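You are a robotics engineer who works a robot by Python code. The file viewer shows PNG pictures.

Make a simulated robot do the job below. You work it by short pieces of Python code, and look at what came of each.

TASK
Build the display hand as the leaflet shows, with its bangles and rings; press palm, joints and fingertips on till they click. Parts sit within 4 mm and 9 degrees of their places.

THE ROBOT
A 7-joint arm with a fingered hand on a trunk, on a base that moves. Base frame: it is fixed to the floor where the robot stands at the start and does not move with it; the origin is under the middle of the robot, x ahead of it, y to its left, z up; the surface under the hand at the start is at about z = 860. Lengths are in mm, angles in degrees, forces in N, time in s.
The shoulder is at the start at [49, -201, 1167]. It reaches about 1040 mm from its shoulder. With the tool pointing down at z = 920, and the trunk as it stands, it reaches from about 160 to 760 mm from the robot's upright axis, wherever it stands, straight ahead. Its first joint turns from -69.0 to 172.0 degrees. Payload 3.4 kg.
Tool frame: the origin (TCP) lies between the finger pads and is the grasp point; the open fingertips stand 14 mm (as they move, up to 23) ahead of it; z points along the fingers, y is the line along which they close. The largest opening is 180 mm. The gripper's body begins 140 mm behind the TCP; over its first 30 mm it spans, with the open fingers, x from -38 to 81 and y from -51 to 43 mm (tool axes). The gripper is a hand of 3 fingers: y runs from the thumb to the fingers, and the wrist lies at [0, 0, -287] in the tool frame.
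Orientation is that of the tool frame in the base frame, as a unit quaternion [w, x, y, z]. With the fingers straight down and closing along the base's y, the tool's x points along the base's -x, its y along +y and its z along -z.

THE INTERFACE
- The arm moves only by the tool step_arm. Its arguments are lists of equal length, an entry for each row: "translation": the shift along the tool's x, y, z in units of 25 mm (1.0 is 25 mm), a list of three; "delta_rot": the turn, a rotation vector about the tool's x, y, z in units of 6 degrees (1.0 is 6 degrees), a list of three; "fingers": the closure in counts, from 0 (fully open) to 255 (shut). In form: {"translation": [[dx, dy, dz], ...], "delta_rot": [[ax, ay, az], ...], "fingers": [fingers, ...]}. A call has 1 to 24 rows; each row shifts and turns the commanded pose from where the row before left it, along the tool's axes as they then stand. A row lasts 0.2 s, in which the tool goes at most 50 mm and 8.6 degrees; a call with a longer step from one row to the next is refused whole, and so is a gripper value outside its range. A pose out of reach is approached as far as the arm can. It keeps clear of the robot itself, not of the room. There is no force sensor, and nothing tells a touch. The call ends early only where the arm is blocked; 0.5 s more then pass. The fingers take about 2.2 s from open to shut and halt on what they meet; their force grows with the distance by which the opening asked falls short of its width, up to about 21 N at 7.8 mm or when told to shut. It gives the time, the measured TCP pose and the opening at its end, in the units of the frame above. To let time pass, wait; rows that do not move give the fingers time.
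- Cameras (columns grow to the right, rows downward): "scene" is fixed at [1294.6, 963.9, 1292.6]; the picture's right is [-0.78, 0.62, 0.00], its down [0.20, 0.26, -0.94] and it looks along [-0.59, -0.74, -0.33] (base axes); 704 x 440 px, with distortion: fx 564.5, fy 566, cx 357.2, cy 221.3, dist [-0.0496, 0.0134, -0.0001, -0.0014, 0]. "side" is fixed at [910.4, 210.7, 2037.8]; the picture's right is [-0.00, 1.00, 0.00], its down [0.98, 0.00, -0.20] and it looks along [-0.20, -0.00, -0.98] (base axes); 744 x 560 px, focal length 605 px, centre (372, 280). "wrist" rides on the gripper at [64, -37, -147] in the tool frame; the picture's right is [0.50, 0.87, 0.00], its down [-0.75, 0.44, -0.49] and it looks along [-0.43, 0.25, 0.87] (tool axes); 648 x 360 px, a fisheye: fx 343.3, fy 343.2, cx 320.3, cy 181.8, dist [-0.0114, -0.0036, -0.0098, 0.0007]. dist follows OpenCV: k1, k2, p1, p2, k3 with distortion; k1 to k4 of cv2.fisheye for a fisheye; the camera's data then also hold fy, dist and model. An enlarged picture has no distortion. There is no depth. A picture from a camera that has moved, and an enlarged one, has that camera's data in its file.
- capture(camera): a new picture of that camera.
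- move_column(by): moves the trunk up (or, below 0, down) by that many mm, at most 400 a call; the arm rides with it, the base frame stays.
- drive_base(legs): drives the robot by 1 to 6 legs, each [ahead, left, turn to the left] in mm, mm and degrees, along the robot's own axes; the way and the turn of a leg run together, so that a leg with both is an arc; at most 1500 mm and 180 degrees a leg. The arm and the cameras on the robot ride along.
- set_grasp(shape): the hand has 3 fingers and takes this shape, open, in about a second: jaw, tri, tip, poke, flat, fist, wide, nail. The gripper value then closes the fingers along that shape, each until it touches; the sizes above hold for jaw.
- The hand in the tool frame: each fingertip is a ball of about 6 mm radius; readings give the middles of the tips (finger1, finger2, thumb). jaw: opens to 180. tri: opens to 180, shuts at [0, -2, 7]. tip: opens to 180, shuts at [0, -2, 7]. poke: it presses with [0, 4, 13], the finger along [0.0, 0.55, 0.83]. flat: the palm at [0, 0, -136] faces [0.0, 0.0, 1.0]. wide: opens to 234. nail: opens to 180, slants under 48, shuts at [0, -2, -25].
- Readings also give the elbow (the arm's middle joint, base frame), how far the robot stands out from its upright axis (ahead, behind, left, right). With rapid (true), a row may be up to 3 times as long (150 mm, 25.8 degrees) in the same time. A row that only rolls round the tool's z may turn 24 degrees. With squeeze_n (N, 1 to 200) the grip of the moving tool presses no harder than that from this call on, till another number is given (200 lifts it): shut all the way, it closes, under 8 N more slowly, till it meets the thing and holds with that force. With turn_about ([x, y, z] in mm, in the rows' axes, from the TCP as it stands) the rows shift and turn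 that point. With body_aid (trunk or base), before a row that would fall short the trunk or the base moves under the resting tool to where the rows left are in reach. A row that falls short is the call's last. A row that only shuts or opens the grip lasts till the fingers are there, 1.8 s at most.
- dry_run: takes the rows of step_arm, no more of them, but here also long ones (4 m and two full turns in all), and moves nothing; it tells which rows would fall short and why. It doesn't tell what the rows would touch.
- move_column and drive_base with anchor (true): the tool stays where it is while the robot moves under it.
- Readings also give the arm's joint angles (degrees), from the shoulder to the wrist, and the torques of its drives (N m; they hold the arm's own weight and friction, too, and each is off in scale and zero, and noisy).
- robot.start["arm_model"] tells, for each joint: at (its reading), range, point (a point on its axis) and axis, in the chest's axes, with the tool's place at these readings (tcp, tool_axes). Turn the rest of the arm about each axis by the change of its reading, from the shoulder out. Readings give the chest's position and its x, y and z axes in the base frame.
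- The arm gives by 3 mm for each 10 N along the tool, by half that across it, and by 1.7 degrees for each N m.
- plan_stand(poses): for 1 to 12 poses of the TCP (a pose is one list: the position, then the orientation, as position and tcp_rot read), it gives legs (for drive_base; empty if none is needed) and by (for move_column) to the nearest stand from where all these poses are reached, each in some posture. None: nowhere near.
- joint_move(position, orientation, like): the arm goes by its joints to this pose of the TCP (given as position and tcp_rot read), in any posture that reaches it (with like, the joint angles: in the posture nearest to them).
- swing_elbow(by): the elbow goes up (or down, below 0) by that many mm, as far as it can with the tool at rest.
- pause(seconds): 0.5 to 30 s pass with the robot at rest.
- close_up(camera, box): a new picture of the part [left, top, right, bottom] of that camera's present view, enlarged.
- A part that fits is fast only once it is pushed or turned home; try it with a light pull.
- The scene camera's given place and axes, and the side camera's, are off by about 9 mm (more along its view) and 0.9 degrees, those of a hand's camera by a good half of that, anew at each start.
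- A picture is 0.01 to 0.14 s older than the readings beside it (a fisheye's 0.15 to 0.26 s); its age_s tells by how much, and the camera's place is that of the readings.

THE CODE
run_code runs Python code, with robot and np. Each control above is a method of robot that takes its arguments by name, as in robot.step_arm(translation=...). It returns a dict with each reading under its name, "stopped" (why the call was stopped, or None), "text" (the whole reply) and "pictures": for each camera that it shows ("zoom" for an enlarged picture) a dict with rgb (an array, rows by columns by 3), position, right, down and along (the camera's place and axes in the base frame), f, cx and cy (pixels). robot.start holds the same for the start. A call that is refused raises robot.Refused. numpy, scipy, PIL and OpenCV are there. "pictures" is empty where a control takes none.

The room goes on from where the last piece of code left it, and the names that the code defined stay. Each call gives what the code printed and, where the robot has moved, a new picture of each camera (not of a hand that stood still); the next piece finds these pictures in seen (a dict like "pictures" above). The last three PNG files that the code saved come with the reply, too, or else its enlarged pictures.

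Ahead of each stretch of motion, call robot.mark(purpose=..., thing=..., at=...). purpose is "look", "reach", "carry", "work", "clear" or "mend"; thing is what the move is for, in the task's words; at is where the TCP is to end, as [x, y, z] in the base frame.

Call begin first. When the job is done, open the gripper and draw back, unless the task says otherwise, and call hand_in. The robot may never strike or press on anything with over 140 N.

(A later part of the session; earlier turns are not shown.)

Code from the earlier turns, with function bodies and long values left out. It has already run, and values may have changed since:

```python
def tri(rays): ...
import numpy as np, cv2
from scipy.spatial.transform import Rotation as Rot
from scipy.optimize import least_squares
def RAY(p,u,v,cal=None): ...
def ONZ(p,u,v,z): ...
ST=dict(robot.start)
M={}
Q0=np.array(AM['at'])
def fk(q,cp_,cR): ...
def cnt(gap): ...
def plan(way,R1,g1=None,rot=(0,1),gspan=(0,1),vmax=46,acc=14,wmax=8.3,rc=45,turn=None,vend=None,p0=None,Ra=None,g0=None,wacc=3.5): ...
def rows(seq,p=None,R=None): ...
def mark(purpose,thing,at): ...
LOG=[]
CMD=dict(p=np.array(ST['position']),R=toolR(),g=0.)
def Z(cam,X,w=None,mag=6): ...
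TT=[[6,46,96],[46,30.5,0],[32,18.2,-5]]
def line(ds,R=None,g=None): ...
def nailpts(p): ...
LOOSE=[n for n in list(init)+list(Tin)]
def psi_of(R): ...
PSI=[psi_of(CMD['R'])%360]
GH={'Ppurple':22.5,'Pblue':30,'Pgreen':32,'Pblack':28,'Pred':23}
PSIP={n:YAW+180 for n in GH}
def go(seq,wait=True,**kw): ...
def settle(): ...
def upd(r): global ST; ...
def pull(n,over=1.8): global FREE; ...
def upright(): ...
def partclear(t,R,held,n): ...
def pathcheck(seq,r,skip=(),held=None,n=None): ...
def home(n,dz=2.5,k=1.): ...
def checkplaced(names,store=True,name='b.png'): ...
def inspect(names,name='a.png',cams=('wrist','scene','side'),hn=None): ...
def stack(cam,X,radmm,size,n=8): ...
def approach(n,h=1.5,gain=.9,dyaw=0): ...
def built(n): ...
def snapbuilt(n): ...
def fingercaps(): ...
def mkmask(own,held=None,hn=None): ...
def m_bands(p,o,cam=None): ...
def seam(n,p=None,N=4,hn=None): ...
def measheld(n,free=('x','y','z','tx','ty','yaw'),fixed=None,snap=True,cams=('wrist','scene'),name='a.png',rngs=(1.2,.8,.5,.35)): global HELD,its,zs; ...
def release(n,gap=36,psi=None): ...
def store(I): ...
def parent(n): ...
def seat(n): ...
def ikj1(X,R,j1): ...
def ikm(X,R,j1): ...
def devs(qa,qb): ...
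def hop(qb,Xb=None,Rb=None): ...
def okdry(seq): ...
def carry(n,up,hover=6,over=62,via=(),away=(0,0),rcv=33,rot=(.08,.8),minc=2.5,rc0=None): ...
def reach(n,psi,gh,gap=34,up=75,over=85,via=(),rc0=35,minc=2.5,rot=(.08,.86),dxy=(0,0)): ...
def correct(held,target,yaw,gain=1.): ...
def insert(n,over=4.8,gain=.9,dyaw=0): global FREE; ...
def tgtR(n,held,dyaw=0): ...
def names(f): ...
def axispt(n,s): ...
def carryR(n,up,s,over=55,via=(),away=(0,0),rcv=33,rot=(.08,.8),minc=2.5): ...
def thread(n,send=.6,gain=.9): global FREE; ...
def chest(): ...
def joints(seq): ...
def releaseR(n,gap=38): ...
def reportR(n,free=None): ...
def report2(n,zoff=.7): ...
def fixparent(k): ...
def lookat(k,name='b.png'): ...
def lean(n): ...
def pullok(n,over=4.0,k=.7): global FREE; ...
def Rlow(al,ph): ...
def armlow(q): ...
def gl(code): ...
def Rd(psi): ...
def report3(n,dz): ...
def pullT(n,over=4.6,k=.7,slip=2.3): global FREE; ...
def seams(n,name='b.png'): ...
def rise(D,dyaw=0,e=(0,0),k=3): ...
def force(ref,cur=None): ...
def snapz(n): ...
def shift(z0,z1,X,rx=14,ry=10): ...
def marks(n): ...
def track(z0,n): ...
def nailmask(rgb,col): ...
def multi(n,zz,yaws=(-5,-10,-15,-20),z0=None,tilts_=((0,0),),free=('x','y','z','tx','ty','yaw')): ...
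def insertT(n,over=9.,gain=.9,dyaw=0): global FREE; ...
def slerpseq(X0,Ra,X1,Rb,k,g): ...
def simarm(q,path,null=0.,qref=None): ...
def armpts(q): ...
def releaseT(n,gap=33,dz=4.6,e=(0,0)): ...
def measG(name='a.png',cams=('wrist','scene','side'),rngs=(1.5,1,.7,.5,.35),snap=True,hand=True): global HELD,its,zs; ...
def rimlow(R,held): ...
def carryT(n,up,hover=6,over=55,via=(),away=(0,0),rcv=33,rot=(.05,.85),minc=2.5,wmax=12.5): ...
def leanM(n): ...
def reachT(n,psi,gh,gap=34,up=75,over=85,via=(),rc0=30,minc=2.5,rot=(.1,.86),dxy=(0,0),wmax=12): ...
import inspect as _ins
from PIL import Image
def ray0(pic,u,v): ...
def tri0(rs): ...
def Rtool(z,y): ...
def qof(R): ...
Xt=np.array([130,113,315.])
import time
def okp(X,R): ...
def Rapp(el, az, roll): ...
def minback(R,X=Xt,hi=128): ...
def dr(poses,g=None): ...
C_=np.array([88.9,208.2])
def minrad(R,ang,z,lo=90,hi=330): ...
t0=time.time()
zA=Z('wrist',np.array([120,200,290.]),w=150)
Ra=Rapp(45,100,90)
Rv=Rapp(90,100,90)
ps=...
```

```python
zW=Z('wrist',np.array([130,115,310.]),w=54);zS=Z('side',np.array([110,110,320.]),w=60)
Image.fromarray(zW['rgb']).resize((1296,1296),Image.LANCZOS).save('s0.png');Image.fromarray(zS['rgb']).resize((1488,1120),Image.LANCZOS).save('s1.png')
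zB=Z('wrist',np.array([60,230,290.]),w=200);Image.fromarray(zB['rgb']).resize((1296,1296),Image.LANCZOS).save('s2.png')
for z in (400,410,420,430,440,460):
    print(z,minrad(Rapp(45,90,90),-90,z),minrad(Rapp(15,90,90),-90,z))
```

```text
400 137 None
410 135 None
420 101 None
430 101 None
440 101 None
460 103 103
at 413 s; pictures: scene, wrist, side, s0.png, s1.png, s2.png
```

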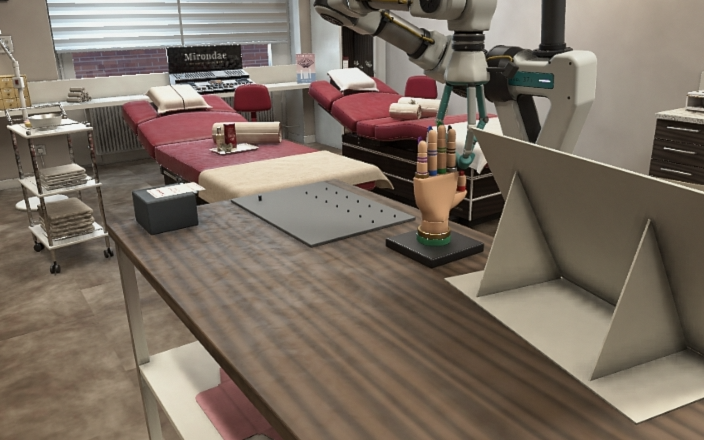

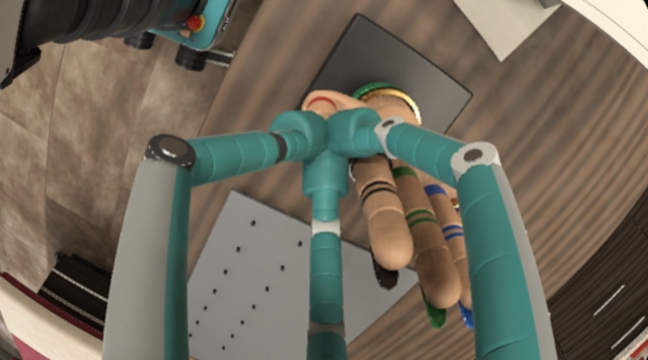

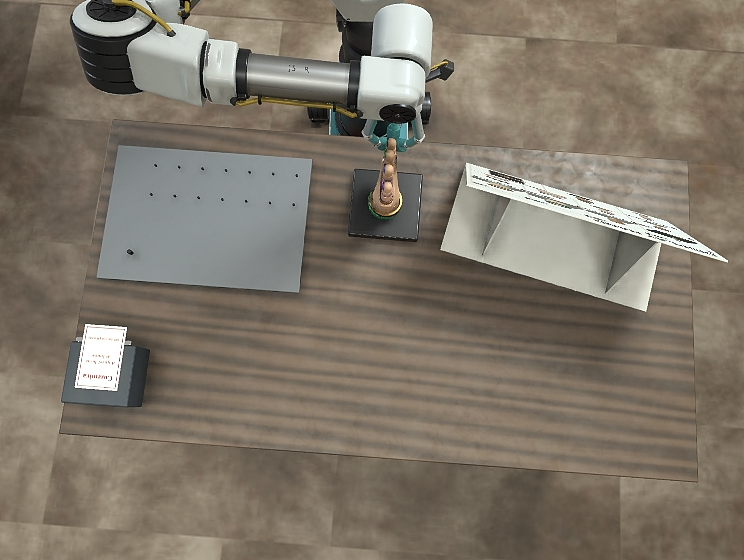

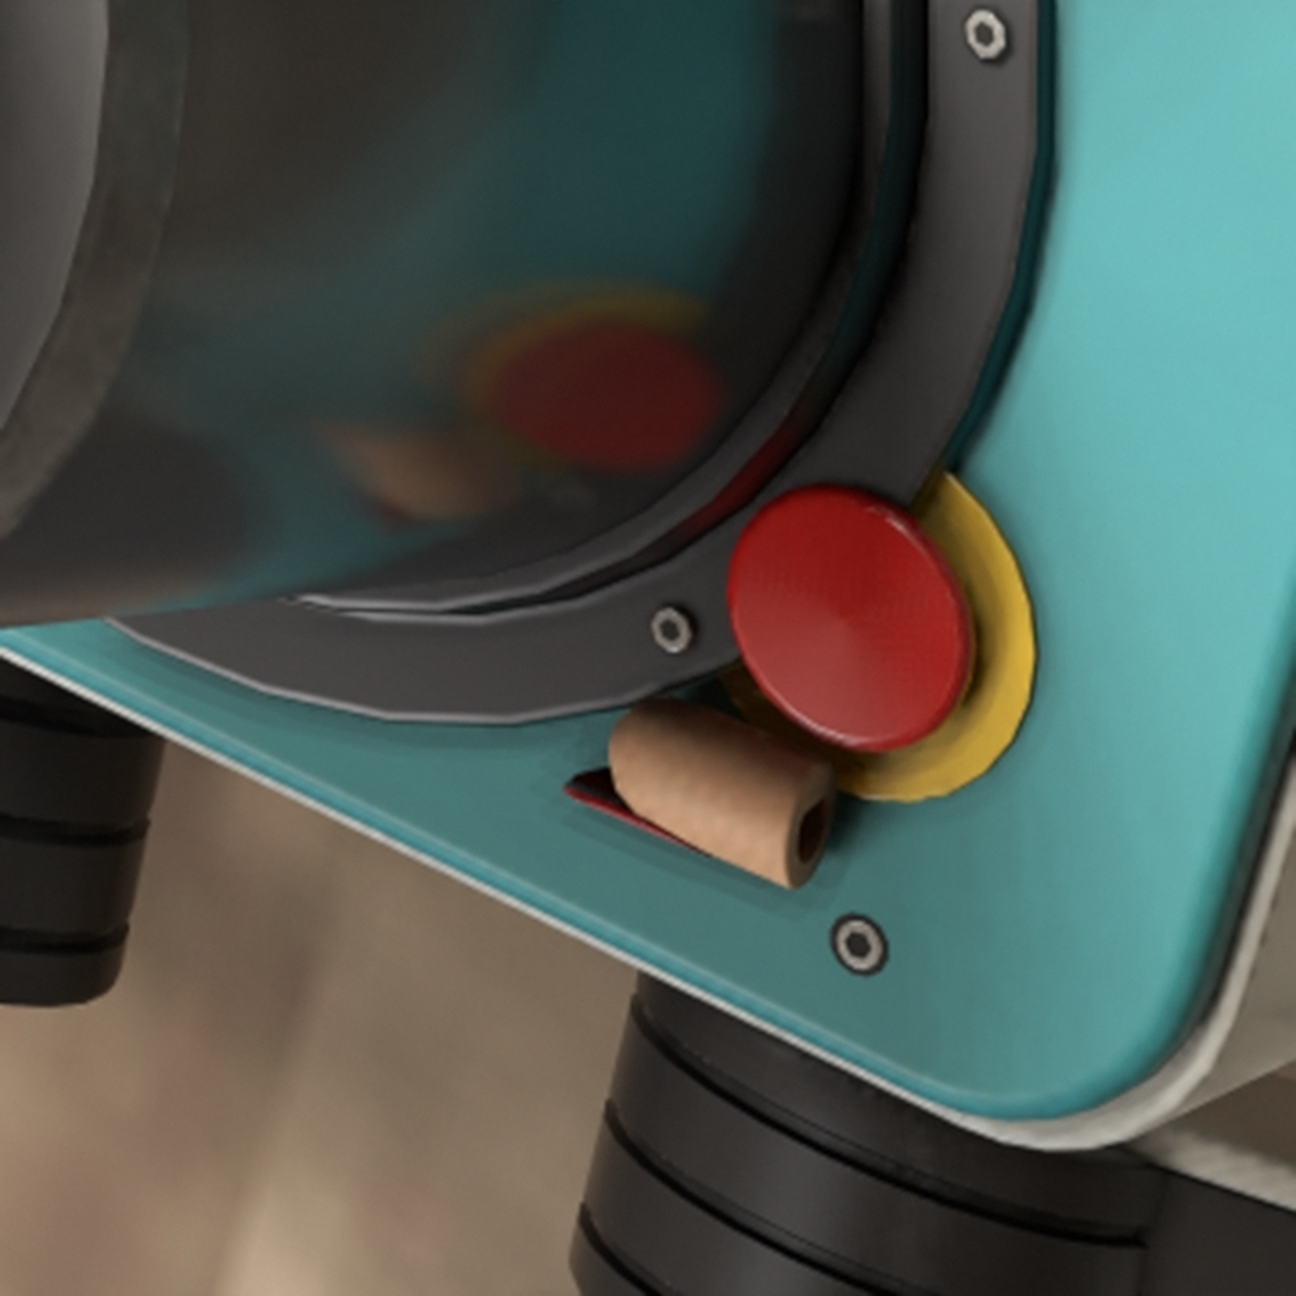

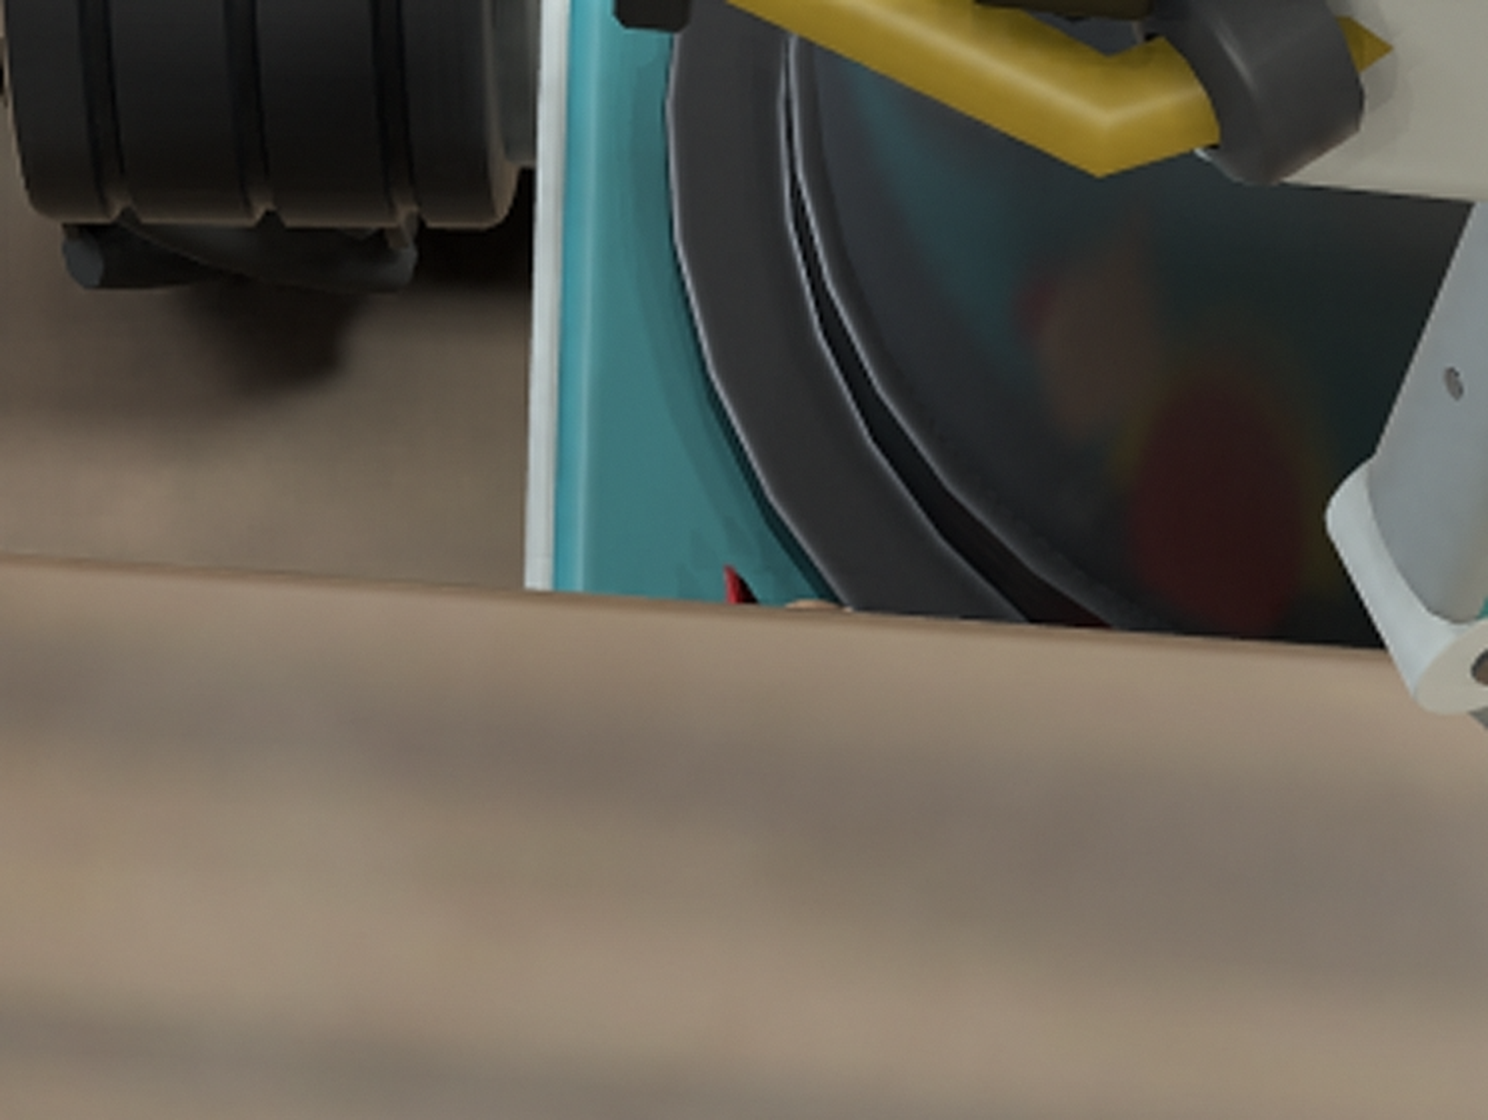

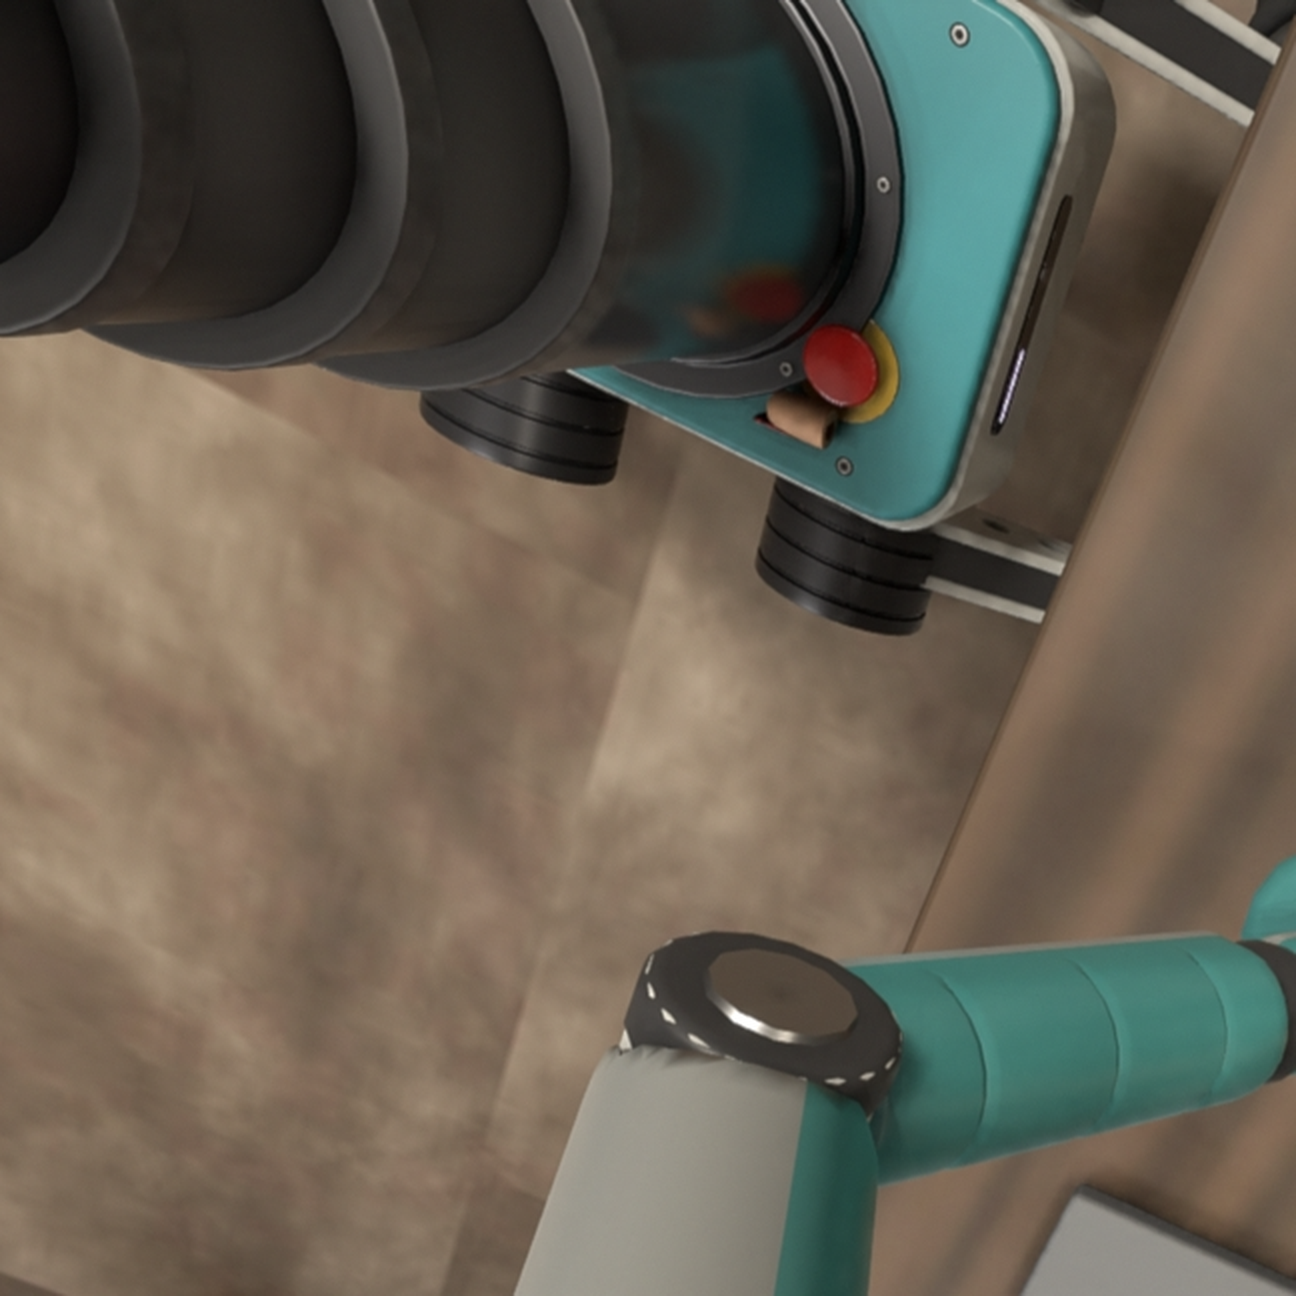

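```python
print(tri([RAY(zW,566/2-.25,789/2-.25),RAY(zS,729/2-.25,567/2-.25)]))
for zz in (360,370,380,385,390,395,400):
    a=ONZ(zB,959/2-.25,34/2-.25,zz);b=ONZ(zB,844/2-.25,466/2-.25,zz);c=ONZ(zB,883/2-.25,185/2-.25,zz+5)
    print(zz,'screws',a[:2]-C_,b[:2]-C_,'flange screw',c[:2]-C_,'edge',ONZ(zW,350/2,820/2,zz)[:2]-C_,ONZ(zW,900/2,1090/2,zz)[:2]-C_,'side edge',ONZ(zS,560/2,300/2,zz)[:2]-C_)
```

```text
(array([147.86, 114.64, 402.39]), [0.040845731278942476, 0.04084573127897357])
360 screws [89.66 89.81] [  89.76 -105.49] flange screw [76.48 20.05] edge [  15.95 -123.41] [ 101.26 -123.5 ] side edge [   5.25 -117.2 ]
370 screws [92.55 89.99] [  92.64 -102.95] flange screw [79.54 21.08] edge [  19.73 -120.65] [ 104.   -120.74] side edge [  10.1  -116.46]
380 screws [95.43 90.17] [  95.53 -100.41] flange screw [82.6  22.11] edge [  23.51 -117.89] [ 106.75 -117.98] side edge [  14.95 -115.72]
385 screws [96.87 90.25] [ 96.97 -99.14] flange screw [84.13 22.62] edge [  25.39 -116.51] [ 108.12 -116.61] side edge [  17.37 -115.35]
390 screws [98.31 90.34] [ 98.41 -97.87] flange screw [85.66 23.13] edge [  27.28 -115.13] [ 109.49 -115.23] side edge [  19.8  -114.98]
395 screws [99.75 90.43] [ 99.85 -96.6 ] flange screw [87.2  23.65] edge [  29.17 -113.76] [ 110.86 -113.85] side edge [  22.22 -114.61]
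400 screws [101.2   90.52] [101.29 -95.33] flange screw [88.73 24.16] edge [  31.06 -112.38] [ 112.23 -112.47] side edge [  24.64 -114.25]
at 413 s; pictures: none, as the robot has not moved
```

```python
for L in LOG[-42:]:
    R=L[2];print(L[0],np.round(L[1],1),'z',np.round(R[:,2],2),'y',np.round(R[:,1],2),'err',np.round(L[3]-L[1],1),np.round(L[5]).astype(int))
print(GH,PSIP);print(M['Tgreen']);print(TT)
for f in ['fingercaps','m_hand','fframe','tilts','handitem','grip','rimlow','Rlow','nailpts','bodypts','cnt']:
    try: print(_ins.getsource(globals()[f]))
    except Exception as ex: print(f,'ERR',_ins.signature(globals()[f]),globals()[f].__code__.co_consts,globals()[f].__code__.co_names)
```

```text
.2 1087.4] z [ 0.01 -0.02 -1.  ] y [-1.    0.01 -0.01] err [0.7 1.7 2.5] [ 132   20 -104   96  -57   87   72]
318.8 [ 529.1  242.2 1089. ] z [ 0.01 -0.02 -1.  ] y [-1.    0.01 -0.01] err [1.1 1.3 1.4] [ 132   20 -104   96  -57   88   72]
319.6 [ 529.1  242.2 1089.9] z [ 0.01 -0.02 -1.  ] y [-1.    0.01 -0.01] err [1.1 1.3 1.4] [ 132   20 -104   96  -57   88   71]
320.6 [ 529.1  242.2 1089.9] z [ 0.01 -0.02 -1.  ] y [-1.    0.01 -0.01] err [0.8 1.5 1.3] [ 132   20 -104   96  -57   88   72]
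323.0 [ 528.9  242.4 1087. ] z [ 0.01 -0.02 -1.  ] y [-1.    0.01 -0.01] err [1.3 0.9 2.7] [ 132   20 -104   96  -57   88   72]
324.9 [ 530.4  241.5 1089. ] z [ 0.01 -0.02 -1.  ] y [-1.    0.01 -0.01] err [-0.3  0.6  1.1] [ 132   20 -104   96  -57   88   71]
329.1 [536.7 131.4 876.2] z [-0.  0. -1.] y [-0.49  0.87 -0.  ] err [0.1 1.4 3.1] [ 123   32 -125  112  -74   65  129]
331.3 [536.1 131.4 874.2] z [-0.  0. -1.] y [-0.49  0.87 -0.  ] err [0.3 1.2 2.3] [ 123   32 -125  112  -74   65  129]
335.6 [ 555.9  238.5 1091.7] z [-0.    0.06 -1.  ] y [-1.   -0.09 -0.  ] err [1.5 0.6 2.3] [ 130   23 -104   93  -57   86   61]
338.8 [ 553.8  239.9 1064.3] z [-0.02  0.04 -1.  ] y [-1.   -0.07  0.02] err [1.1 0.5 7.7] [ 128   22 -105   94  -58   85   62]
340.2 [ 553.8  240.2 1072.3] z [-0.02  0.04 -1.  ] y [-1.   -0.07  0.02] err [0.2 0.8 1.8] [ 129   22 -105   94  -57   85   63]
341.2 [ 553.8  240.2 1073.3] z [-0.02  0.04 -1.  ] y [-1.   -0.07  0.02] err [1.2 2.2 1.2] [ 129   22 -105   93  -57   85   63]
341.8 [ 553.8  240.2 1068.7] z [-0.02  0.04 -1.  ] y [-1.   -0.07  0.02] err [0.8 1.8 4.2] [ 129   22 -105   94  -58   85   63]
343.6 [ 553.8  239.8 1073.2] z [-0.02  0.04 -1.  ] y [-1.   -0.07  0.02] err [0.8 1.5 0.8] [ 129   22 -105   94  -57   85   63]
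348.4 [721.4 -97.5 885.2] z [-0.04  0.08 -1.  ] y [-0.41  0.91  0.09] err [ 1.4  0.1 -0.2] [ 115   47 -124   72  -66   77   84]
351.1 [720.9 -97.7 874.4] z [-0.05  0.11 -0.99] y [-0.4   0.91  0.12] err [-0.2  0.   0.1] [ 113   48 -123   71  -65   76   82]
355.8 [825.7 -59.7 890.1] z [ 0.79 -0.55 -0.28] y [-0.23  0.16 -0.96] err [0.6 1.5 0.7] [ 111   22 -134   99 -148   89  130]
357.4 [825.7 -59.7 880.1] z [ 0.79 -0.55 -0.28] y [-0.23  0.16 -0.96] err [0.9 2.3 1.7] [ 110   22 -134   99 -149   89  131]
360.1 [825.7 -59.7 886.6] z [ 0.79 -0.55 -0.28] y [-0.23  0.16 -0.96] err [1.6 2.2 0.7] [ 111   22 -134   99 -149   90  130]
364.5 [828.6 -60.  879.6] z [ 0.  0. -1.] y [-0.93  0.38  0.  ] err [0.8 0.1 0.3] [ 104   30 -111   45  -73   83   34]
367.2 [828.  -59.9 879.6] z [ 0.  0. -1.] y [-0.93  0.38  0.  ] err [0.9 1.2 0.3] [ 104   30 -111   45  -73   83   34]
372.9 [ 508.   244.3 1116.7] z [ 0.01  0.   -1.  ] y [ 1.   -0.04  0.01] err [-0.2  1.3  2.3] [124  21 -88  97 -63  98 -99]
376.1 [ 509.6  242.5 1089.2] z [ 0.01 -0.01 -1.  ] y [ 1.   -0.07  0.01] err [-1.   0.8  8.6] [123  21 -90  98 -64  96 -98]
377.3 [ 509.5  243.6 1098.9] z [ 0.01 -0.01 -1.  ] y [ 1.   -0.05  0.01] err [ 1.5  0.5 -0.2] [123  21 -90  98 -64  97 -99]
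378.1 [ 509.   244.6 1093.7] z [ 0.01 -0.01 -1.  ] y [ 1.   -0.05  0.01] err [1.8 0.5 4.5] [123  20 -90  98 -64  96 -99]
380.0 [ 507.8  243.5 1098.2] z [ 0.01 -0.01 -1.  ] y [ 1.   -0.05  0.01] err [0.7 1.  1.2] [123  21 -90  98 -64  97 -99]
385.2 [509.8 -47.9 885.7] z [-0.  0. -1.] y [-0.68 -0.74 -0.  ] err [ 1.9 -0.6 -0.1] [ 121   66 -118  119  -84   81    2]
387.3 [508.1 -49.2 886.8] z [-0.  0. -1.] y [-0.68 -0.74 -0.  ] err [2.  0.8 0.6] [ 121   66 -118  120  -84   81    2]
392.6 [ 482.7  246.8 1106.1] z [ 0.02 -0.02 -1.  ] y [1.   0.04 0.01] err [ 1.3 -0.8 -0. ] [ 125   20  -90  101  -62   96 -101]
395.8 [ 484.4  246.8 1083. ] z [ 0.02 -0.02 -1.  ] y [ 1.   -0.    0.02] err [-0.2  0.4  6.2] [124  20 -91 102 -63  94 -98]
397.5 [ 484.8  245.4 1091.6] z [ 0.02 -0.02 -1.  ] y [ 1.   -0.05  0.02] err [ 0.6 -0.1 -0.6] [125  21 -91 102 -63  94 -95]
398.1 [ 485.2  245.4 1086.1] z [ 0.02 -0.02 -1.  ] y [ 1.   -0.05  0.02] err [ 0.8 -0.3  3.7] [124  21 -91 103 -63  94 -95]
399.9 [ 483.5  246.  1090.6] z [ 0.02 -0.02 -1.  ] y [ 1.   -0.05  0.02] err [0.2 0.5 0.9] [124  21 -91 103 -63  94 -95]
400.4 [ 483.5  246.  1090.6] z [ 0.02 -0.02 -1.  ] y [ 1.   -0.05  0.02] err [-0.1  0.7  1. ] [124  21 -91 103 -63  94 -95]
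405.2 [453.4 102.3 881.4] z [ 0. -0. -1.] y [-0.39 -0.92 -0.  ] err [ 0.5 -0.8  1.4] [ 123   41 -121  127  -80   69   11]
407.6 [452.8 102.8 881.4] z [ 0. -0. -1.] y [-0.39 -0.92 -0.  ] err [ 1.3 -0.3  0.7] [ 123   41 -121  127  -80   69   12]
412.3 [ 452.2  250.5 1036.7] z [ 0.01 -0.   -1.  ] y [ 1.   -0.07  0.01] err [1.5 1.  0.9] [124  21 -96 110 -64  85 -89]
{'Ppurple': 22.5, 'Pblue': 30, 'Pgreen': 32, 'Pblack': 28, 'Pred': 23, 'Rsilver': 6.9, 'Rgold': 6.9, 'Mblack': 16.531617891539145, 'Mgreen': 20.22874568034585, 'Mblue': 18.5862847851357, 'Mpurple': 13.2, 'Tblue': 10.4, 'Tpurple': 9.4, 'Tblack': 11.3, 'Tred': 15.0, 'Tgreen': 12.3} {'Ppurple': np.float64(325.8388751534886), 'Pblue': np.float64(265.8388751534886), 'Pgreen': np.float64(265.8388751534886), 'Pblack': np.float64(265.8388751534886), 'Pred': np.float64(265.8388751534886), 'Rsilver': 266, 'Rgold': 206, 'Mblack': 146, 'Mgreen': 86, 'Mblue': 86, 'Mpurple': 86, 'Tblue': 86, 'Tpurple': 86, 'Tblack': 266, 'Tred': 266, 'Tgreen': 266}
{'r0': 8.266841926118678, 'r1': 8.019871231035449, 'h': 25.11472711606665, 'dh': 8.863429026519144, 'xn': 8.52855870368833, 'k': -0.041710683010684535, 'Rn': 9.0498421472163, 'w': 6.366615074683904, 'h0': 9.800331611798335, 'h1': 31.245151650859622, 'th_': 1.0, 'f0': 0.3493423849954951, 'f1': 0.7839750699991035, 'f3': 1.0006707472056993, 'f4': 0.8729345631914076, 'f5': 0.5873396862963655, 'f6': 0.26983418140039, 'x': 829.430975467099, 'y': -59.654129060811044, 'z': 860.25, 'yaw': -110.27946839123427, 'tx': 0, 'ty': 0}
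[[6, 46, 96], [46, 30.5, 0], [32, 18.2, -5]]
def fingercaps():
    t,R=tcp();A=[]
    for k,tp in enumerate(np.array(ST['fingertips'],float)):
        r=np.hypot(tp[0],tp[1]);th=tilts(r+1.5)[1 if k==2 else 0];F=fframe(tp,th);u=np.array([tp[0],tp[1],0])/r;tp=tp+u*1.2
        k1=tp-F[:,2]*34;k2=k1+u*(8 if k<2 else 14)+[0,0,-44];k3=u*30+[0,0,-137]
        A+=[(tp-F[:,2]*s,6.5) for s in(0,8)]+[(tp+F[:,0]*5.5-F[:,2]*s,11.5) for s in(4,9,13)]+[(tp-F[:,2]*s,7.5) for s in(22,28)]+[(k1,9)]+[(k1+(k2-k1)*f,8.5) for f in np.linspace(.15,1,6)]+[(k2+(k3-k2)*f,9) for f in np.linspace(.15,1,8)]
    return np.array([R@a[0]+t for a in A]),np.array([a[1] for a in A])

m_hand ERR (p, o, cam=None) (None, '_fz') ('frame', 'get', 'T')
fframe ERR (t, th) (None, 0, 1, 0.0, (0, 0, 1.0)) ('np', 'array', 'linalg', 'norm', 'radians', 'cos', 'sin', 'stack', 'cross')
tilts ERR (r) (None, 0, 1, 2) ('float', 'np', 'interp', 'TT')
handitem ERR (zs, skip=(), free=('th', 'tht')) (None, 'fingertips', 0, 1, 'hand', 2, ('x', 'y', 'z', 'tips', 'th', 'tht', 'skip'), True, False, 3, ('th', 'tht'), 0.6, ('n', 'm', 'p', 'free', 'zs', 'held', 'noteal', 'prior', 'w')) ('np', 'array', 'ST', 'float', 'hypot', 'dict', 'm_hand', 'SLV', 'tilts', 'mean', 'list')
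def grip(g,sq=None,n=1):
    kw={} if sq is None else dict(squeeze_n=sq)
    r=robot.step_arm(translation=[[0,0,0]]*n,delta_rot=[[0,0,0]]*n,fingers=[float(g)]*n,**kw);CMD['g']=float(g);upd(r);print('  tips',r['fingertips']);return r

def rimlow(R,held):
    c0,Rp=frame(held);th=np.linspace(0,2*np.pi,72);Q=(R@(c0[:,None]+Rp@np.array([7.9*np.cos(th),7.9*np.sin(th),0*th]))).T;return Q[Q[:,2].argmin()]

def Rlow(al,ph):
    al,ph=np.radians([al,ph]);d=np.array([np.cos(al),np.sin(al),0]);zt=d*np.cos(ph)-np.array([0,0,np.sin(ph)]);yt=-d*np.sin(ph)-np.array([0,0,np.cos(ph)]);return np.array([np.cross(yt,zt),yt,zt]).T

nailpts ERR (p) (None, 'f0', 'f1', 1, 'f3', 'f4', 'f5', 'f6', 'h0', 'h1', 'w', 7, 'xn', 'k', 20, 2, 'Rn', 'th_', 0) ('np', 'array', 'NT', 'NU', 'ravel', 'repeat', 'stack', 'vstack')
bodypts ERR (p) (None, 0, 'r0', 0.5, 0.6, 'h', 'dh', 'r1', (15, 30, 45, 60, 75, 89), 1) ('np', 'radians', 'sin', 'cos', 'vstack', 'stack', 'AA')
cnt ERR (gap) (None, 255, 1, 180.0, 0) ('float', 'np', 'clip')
at 413 s; pictures: none, as the robot has not moved
```

```python
def lying(p,base,az,roll):
    # frame with the part's axis level, pointing along azimuth az; roll: the nail's direction about that axis (0 = up)
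    a=np.array([np.cos(np.radians(az)),np.sin(np.radians(az)),0.]);up=np.array([0,0,1.]);s=np.cross(a,up)
    return a,up,s
print(nailpts(M['Tred'])[[0,10,-1]] if hasattr(nailpts(M['Tred']),'shape') else 0)
ZD=397.
def circfit(pts,z,zz):
    Q=np.array([ONZ(zz,u/2-.25,v/2-.25,z)[:2] for u,v in pts]);s=least_squares(lambda c:np.hypot(Q[:,0]-c[0],Q[:,1]-c[1])-c[2],[*Q.mean(0),30]);return np.round(s.x[:2]-C_,1),round(s.x[2],1),round(np.abs(s.fun).max(),1)
print('yellow',circfit([(946,472),(1005,540),(1036,650),(1010,750),(950,795),(880,800),(722,678)],ZD+2,zW))
for h in (10,15,20,25,30): print('cap',h,circfit([(728,590),(770,505),(830,485),(910,510),(965,590),(972,660),(930,735),(870,752),(790,720),(745,660)],ZD+h,zW))
print('flange',circfit([(110,622),(265,690),(390,715),(510,722),(630,703),(970,405),(1020,280),(1036,130),(1036,10)],ZD+6,zW))
print('collar',circfit([(295,600),(370,617),(480,622),(600,598),(720,540),(830,430),(895,300),(925,150),(928,10)],ZD+8,zW))
print('tip: base low',ONZ(zW,793/2,888/2,ZD+9.4),'base high',ONZ(zW,830/2,765/2,ZD+9.4),'hole',ONZ(zW,812/2,830/2,ZD+9.4),'dome',ONZ(zW,610/2,745/2,ZD+9.4))
r=robot.dry_run(**rows(line([[0,0,10]])));print(r.keys())
print('table edge',ONZ(dict(robot.capture(camera='side')['pictures']['side'],cam='side',Rn=zS['Rn'],view=zS['view']),112,120,860),ONZ(dict(robot.capture(camera='side')['pictures']['side'],cam='side',Rn=zS['Rn'],view=zS['view']),688,161,860))
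```

```text
[[-9.42 -2.05 10.47]
 [-9.69  0.   12.29]
 [-8.71  2.08 33.23]]
yellow (array([ 91.3, -53.2]), np.float64(23.7), np.float64(0.2))
cap 10 (array([ 91.6, -52.6]), np.float64(17.0), np.float64(0.5))
cap 15 (array([ 93.2, -51.6]), np.float64(16.9), np.float64(0.5))
cap 20 (array([ 94.7, -50.6]), np.float64(16.8), np.float64(0.5))
cap 25 (array([ 96.2, -49.6]), np.float64(16.6), np.float64(0.5))
cap 30 (array([ 97.7, -48.6]), np.float64(16.5), np.float64(0.5))
flange (array([ 2. , -3.4]), np.float64(97.7), np.float64(0.7))
collar (array([ 3.6, -4.9]), np.float64(82.6), np.float64(0.3))
tip: base low [181.78 117.38 406.4 ] base high [182.44 135.7  406.4 ] hole [182.29 126.17 406.4 ] dome [153.59 124.11 406.4 ]
dict_keys(['stopped', 'text', 'every row is in reach', 'fingertips at the last pose, as now bent (base frame)', 'pictures'])
table edge [ 336.51 -329.17  860.  ] [410.4 870.9 860. ]
at 413 s; pictures: scene, wrist, side
```

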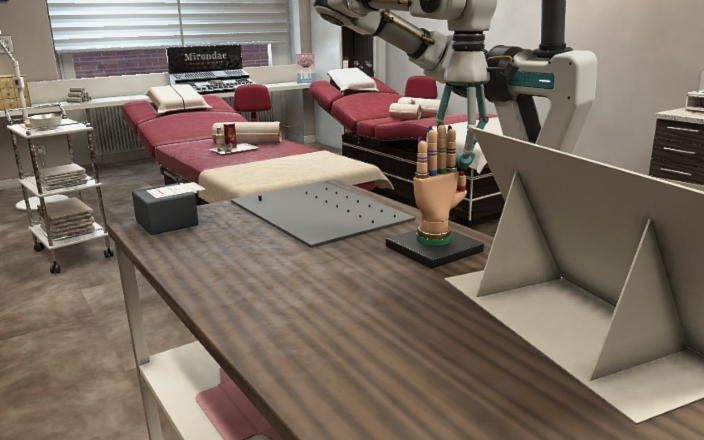

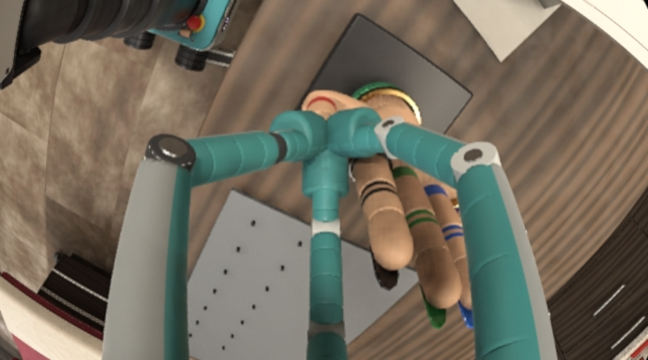

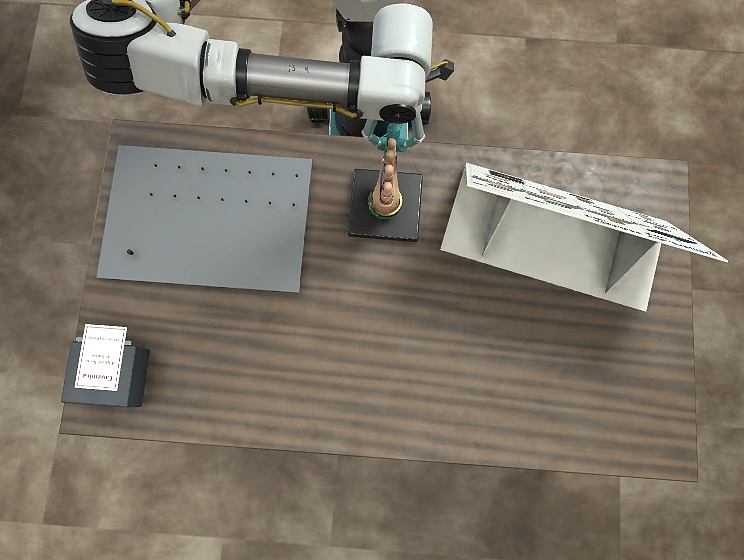

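```python
def minz(R,d,lo=380,hi=460):
    if not okp([*(C_+d),hi],R)[0]: return None
    while hi-lo>.7:
        m=(lo+hi)/2
        if okp([*(C_+d),m],R)[0]: hi=m
        else: lo=m
    return round(hi,1)
print('tips',ST['fingertips'])
for d in [(112,-85),(125,-95),(95,-55),(70,-88)]:
    print(d,[(el,minz(Rapp(el,140,180),np.array(d,float))) for el in (90,75,55)])
```

```text
tips [[4.4, 2.4, 8.4], [-4.8, 2.9, 6.8], [0.1, -3.5, 6.5]]
(112, -85) [(90, 418.1), (75, 418.8), (55, 418.1)]
(125, -95) [(90, 418.1), (75, 418.8), (55, 418.1)]
(95, -55) [(90, None), (75, None), (55, None)]
(70, -88) [(90, None), (75, 418.8), (55, 418.1)]
at 413 s; pictures: scene, wrist, side
```

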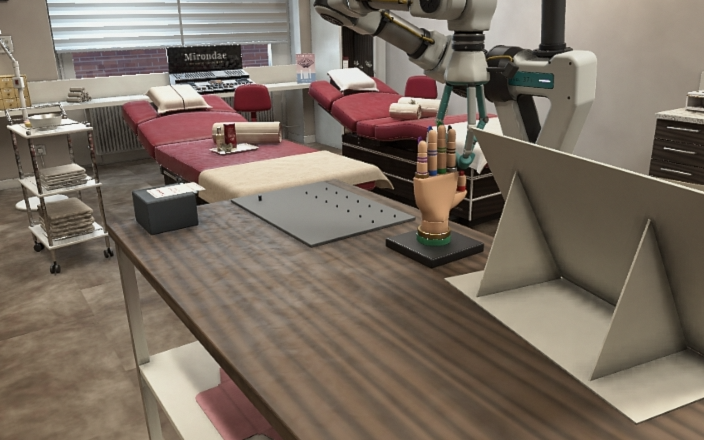

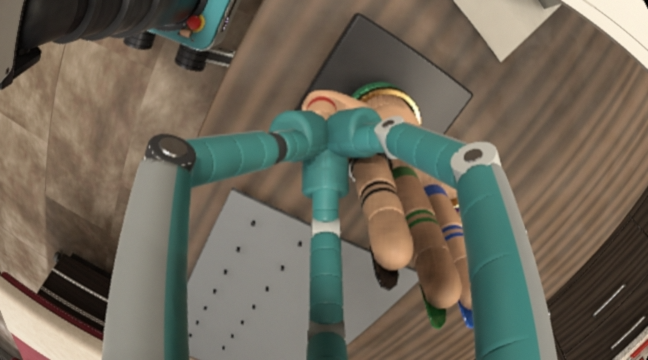

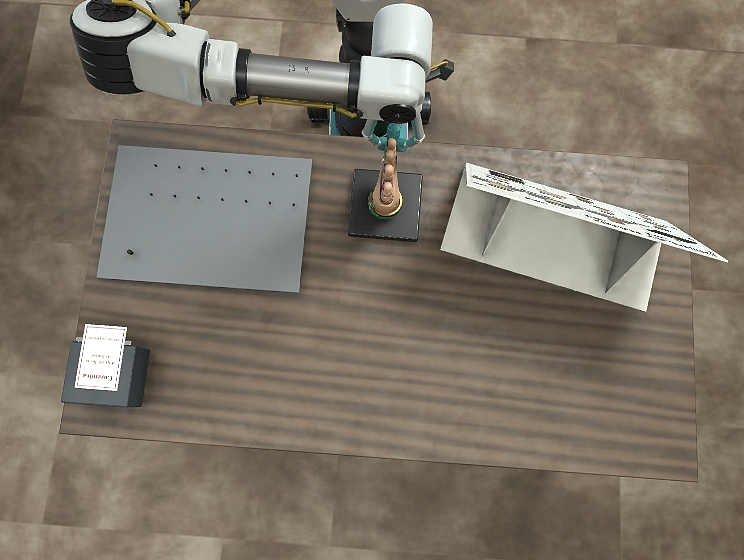

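```python
def minx(R,dy,z,lo=100,hi=260):
    if not okp([C_[0]+hi,C_[1]+dy,z],R)[0]: return None
    while hi-lo>.7:
        m=(lo+hi)/2
        if okp([C_[0]+m,C_[1]+dy,z],R)[0]: hi=m
        else: lo=m
    return round(hi,1)
Rq=Rapp(45,160,180);print('front limit',[(dy,z,minx(Rq,dy,z)) for dy,z in [(-40,395),(-84,395),(-110,395),(-40,410)]],(np.array(ST['fingertips'])@Rq.T).round(1))
def Rlean(psi,fw,out):
    # lean the hand's body forward (+x) by fw and outward (-y) by out
    return Rot.from_rotvec(np.radians([out,fw,0])).as_matrix()@Rd(psi)
def W_(dx,dy,z): return np.array([C_[0]+dx,C_[1]+dy,z])
for psi in (34,154):
    ps=[(np.array([400,235,1075.]),CMD['R'])]
    way=[W_(320,-100,1000),W_(290,-190,850),W_(230,-190,700),W_(170,-140,580),W_(135,-100,490),W_(125,-85,420)]
    for i,w_ in enumerate(way): f=min(1,(i+1)/4);ps.append((w_,Rlean(266+(psi-266)*f,4*f,0)))
    print(psi,dr(ps))
    cp_=np.array(ST['chest position']);cR=np.array(ST['chest axes']).T;q=np.array(ST['joint angles'],float)
    for a,b in zip(ps[:-1],ps[1:]):
        path=[(a[0]+(b[0]-a[0])*f,Rot.from_rotvec(f*Rot.from_matrix(b[1]@a[1].T).as_rotvec()).as_matrix()@a[1],0) for f in np.linspace(0,1,8)]
        q=simarm(q,path,null=0.02,qref=np.array(Q0))[-1];print(np.round(b[0]),np.round(q),'elbow',np.round(fk(q,cp_,cR)[2][3]))
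```

```text
front limit [(-40, 395, 175.0), (-84, 395, 174.4), (-110, 395, 174.4), (-40, 410, 170.0)] [[-3.5 -1.3 -9.1]
 [-8.7  0.1 -1.4]
 [-3.1  4.8 -4.7]]
34 every row is in reach
fingertips at the last pose, as now bent (base frame): [[209.0, 124.0, 413.0], [217.0, 129.0, 413.0], [217.0, 120.0, 413.0]]
[ 409.  108. 1000.] [ 98.  43. -72. 129. -75. 104. -29.] elbow [ 441. -235. 1191.]
[379.  18. 850.] [ 88.  66. -89. 140. -94.  89.  14.] elbow [ 325. -333. 1146.]
[319.  18. 700.] [  78.   62. -110.  139. -120.   75.   80.] elbow [ 331. -322. 1096.]
[259.  68. 580.] [  57.   48. -110.  129. -139.   73.  149.] elbow [ 351. -262.  987.]
[224. 108. 490.] [  47.   38. -111.  116. -148.   70.  153.] elbow [ 341. -208.  918.]
[214. 123. 420.] [  42.   32. -112.  104. -150.   63.  152.] elbow [ 330. -174.  885.]
154 every row is in reach
fingertips at the last pose, as now bent (base frame): [[216.0, 119.0, 412.0], [208.0, 123.0, 414.0], [216.0, 127.0, 414.0]]
[ 409.  108. 1000.] [ 96.  42. -70. 129. -75. 105. -59.] elbow [ 443. -232. 1184.]
[379.  18. 850.] [ 88.  66. -88. 140. -94.  90. -46.] elbow [ 324. -333. 1144.]
[319.  18. 700.] [  85.   60. -117.  139. -119.   72.   -8.] elbow [ 346. -316. 1113.]
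[259.  68. 580.] [  76.   36. -132.  129. -137.   63.   46.] elbow [ 435. -205. 1038.]
[224. 108. 490.] [  67.   21. -138.  116. -144.   58.   58.] elbow [ 450. -112.  972.]
[214. 123. 420.] [  59.   16. -138.  103. -145.   53.   57.] elbow [429. -82. 928.]
at 413 s; pictures: scene, wrist, side
```

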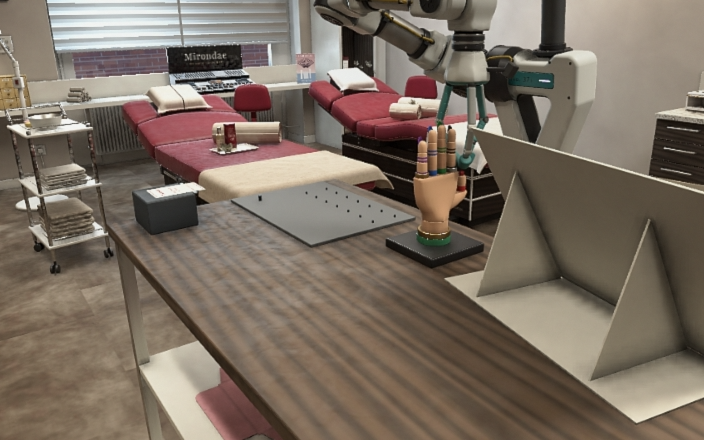

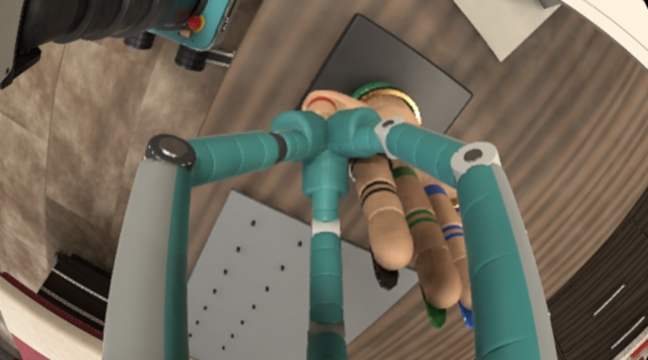

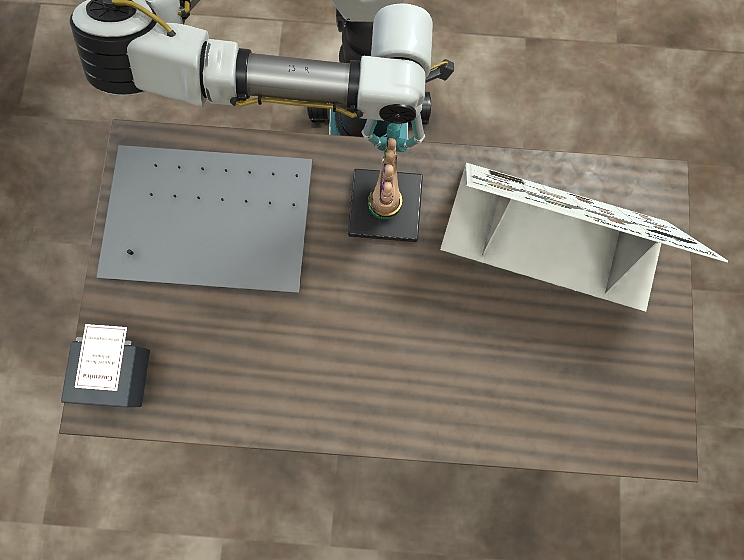

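```python
LOOSE[:]=[]
X=np.array([405,130,1075.]);R=Rd(236)
seq=plan([np.array([405,250,1065.]),X],R,cnt(30),rot=(.45,1),gspan=(.45,1),rc=[35],turn=236-PSI[0],wmax=8.3)
print(len(seq));a,b=pathcheck(seq,None);assert min(v[0] for v in a.values())>2.5;okdry(seq)
mark('mend','red fingertip',X);go(seq,wait=False);PSI[0]=236
mark('mend','red fingertip',X+[-260,0,0])
p0_=np.array(ST['robot x, y, heading'])
r=robot.drive_base(legs=[[-260,0,0]]);print(r['text'])
```

```text
10
path clearance {'Pblack': (11.9, 6.9), 'Pred': (16.0, 10.9), 'Rsilver': (12.7, 5.6), 'Mblack': (13.9, 13.4)} (99, None)
t 415.0 pos [ 405.64  129.95 1075.93] err [ 0.64 -0.05  0.93] [ 0.26 -0.15  0.01] gap 29.6 q [133  41 -97 125 -57  89 -64] tq [16.05, -4.79, 6.25]
t: 417.1
position: [146.1, 130.3, 1075.4]
tcp_rot: [-0.002, 0.884, 0.468, 0.002]
finger_gap: 29.6
shape: jaw
fingertips: [[18.0, 11.5, 7.6], [-17.6, 11.1, 6.4], [-0.2, -20.9, 6.9]]
joint angles: [133.2, 40.9, -97.2, 124.8, -56.9, 88.9, -64.5]
joint torques: [15.81, -4.19, 6.16, -4.37, 0.58, 0.08, 0.0]
elbow: [130.5, -223.9, 1354.4]
trunk travel left (down, up): [-274.0, 268.0]
robot x, y, heading: [-163.9, 208.2, -0.7]
stands out: [421.0, 287.0, 253.0, 505.0]
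chest position: [-133.4, 203.4, 1168.8]
chest axes: [[0.9951, -0.0059, -0.0987], [0.0063, 1.0, 0.0037], [0.0987, -0.0043, 0.9951]]
at 417 s; pictures: scene, wrist, side
```

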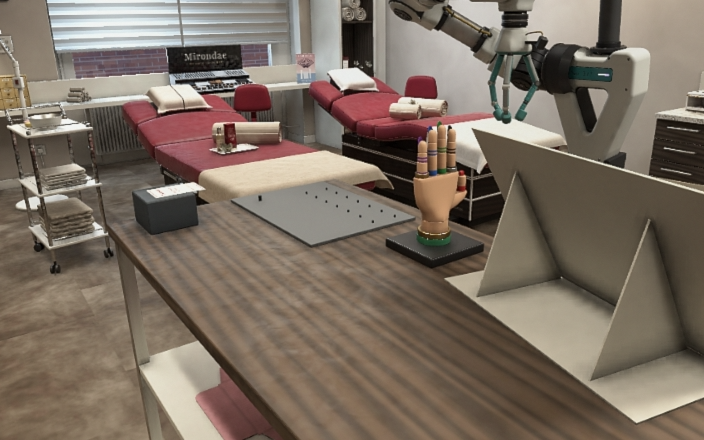

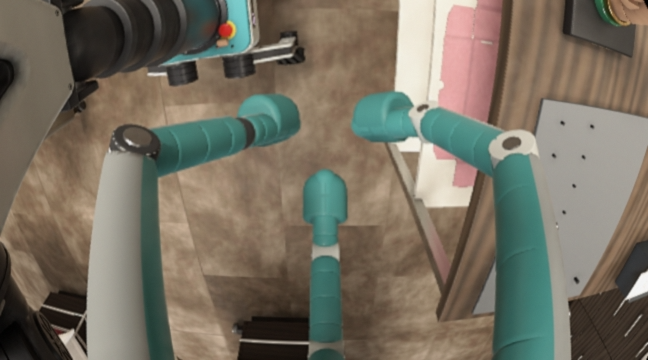

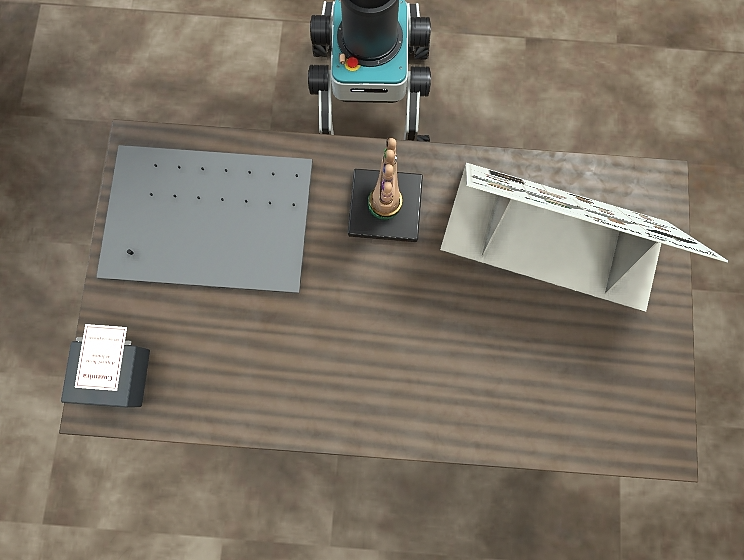

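```python
CMD['p']=CMD['p']+[-259.5,.35,0];r=robot.pause(seconds=.5);upd(r)
C_=np.array([88.9-259.5,208.55])
Xt=W_(85,-78,404)
zW=Z('wrist',Xt,w=62);zS=Z('side',Xt,w=62)
Image.fromarray(zW['rgb']).resize((1296,1296),Image.LANCZOS).save('s0.png');Image.fromarray(zS['rgb']).resize((1488,1120),Image.LANCZOS).save('s1.png')
print(ST['robot x, y, heading'],ST['chest position'])
```

```text
t 417.6 pos [ 147.43  130.47 1075.02] err [1.93 0.12 0.02] [ 0.27 -0.14  0.01] gap 29.6 q [133  41 -97 125 -57  89 -64] tq [15.6, -5.02, 5.85]
[-163.7, 208.2, -0.7] [-133.3, 202.1, 1168.3]
at 418 s; pictures: scene, wrist, side, s0.png, s1.png
```

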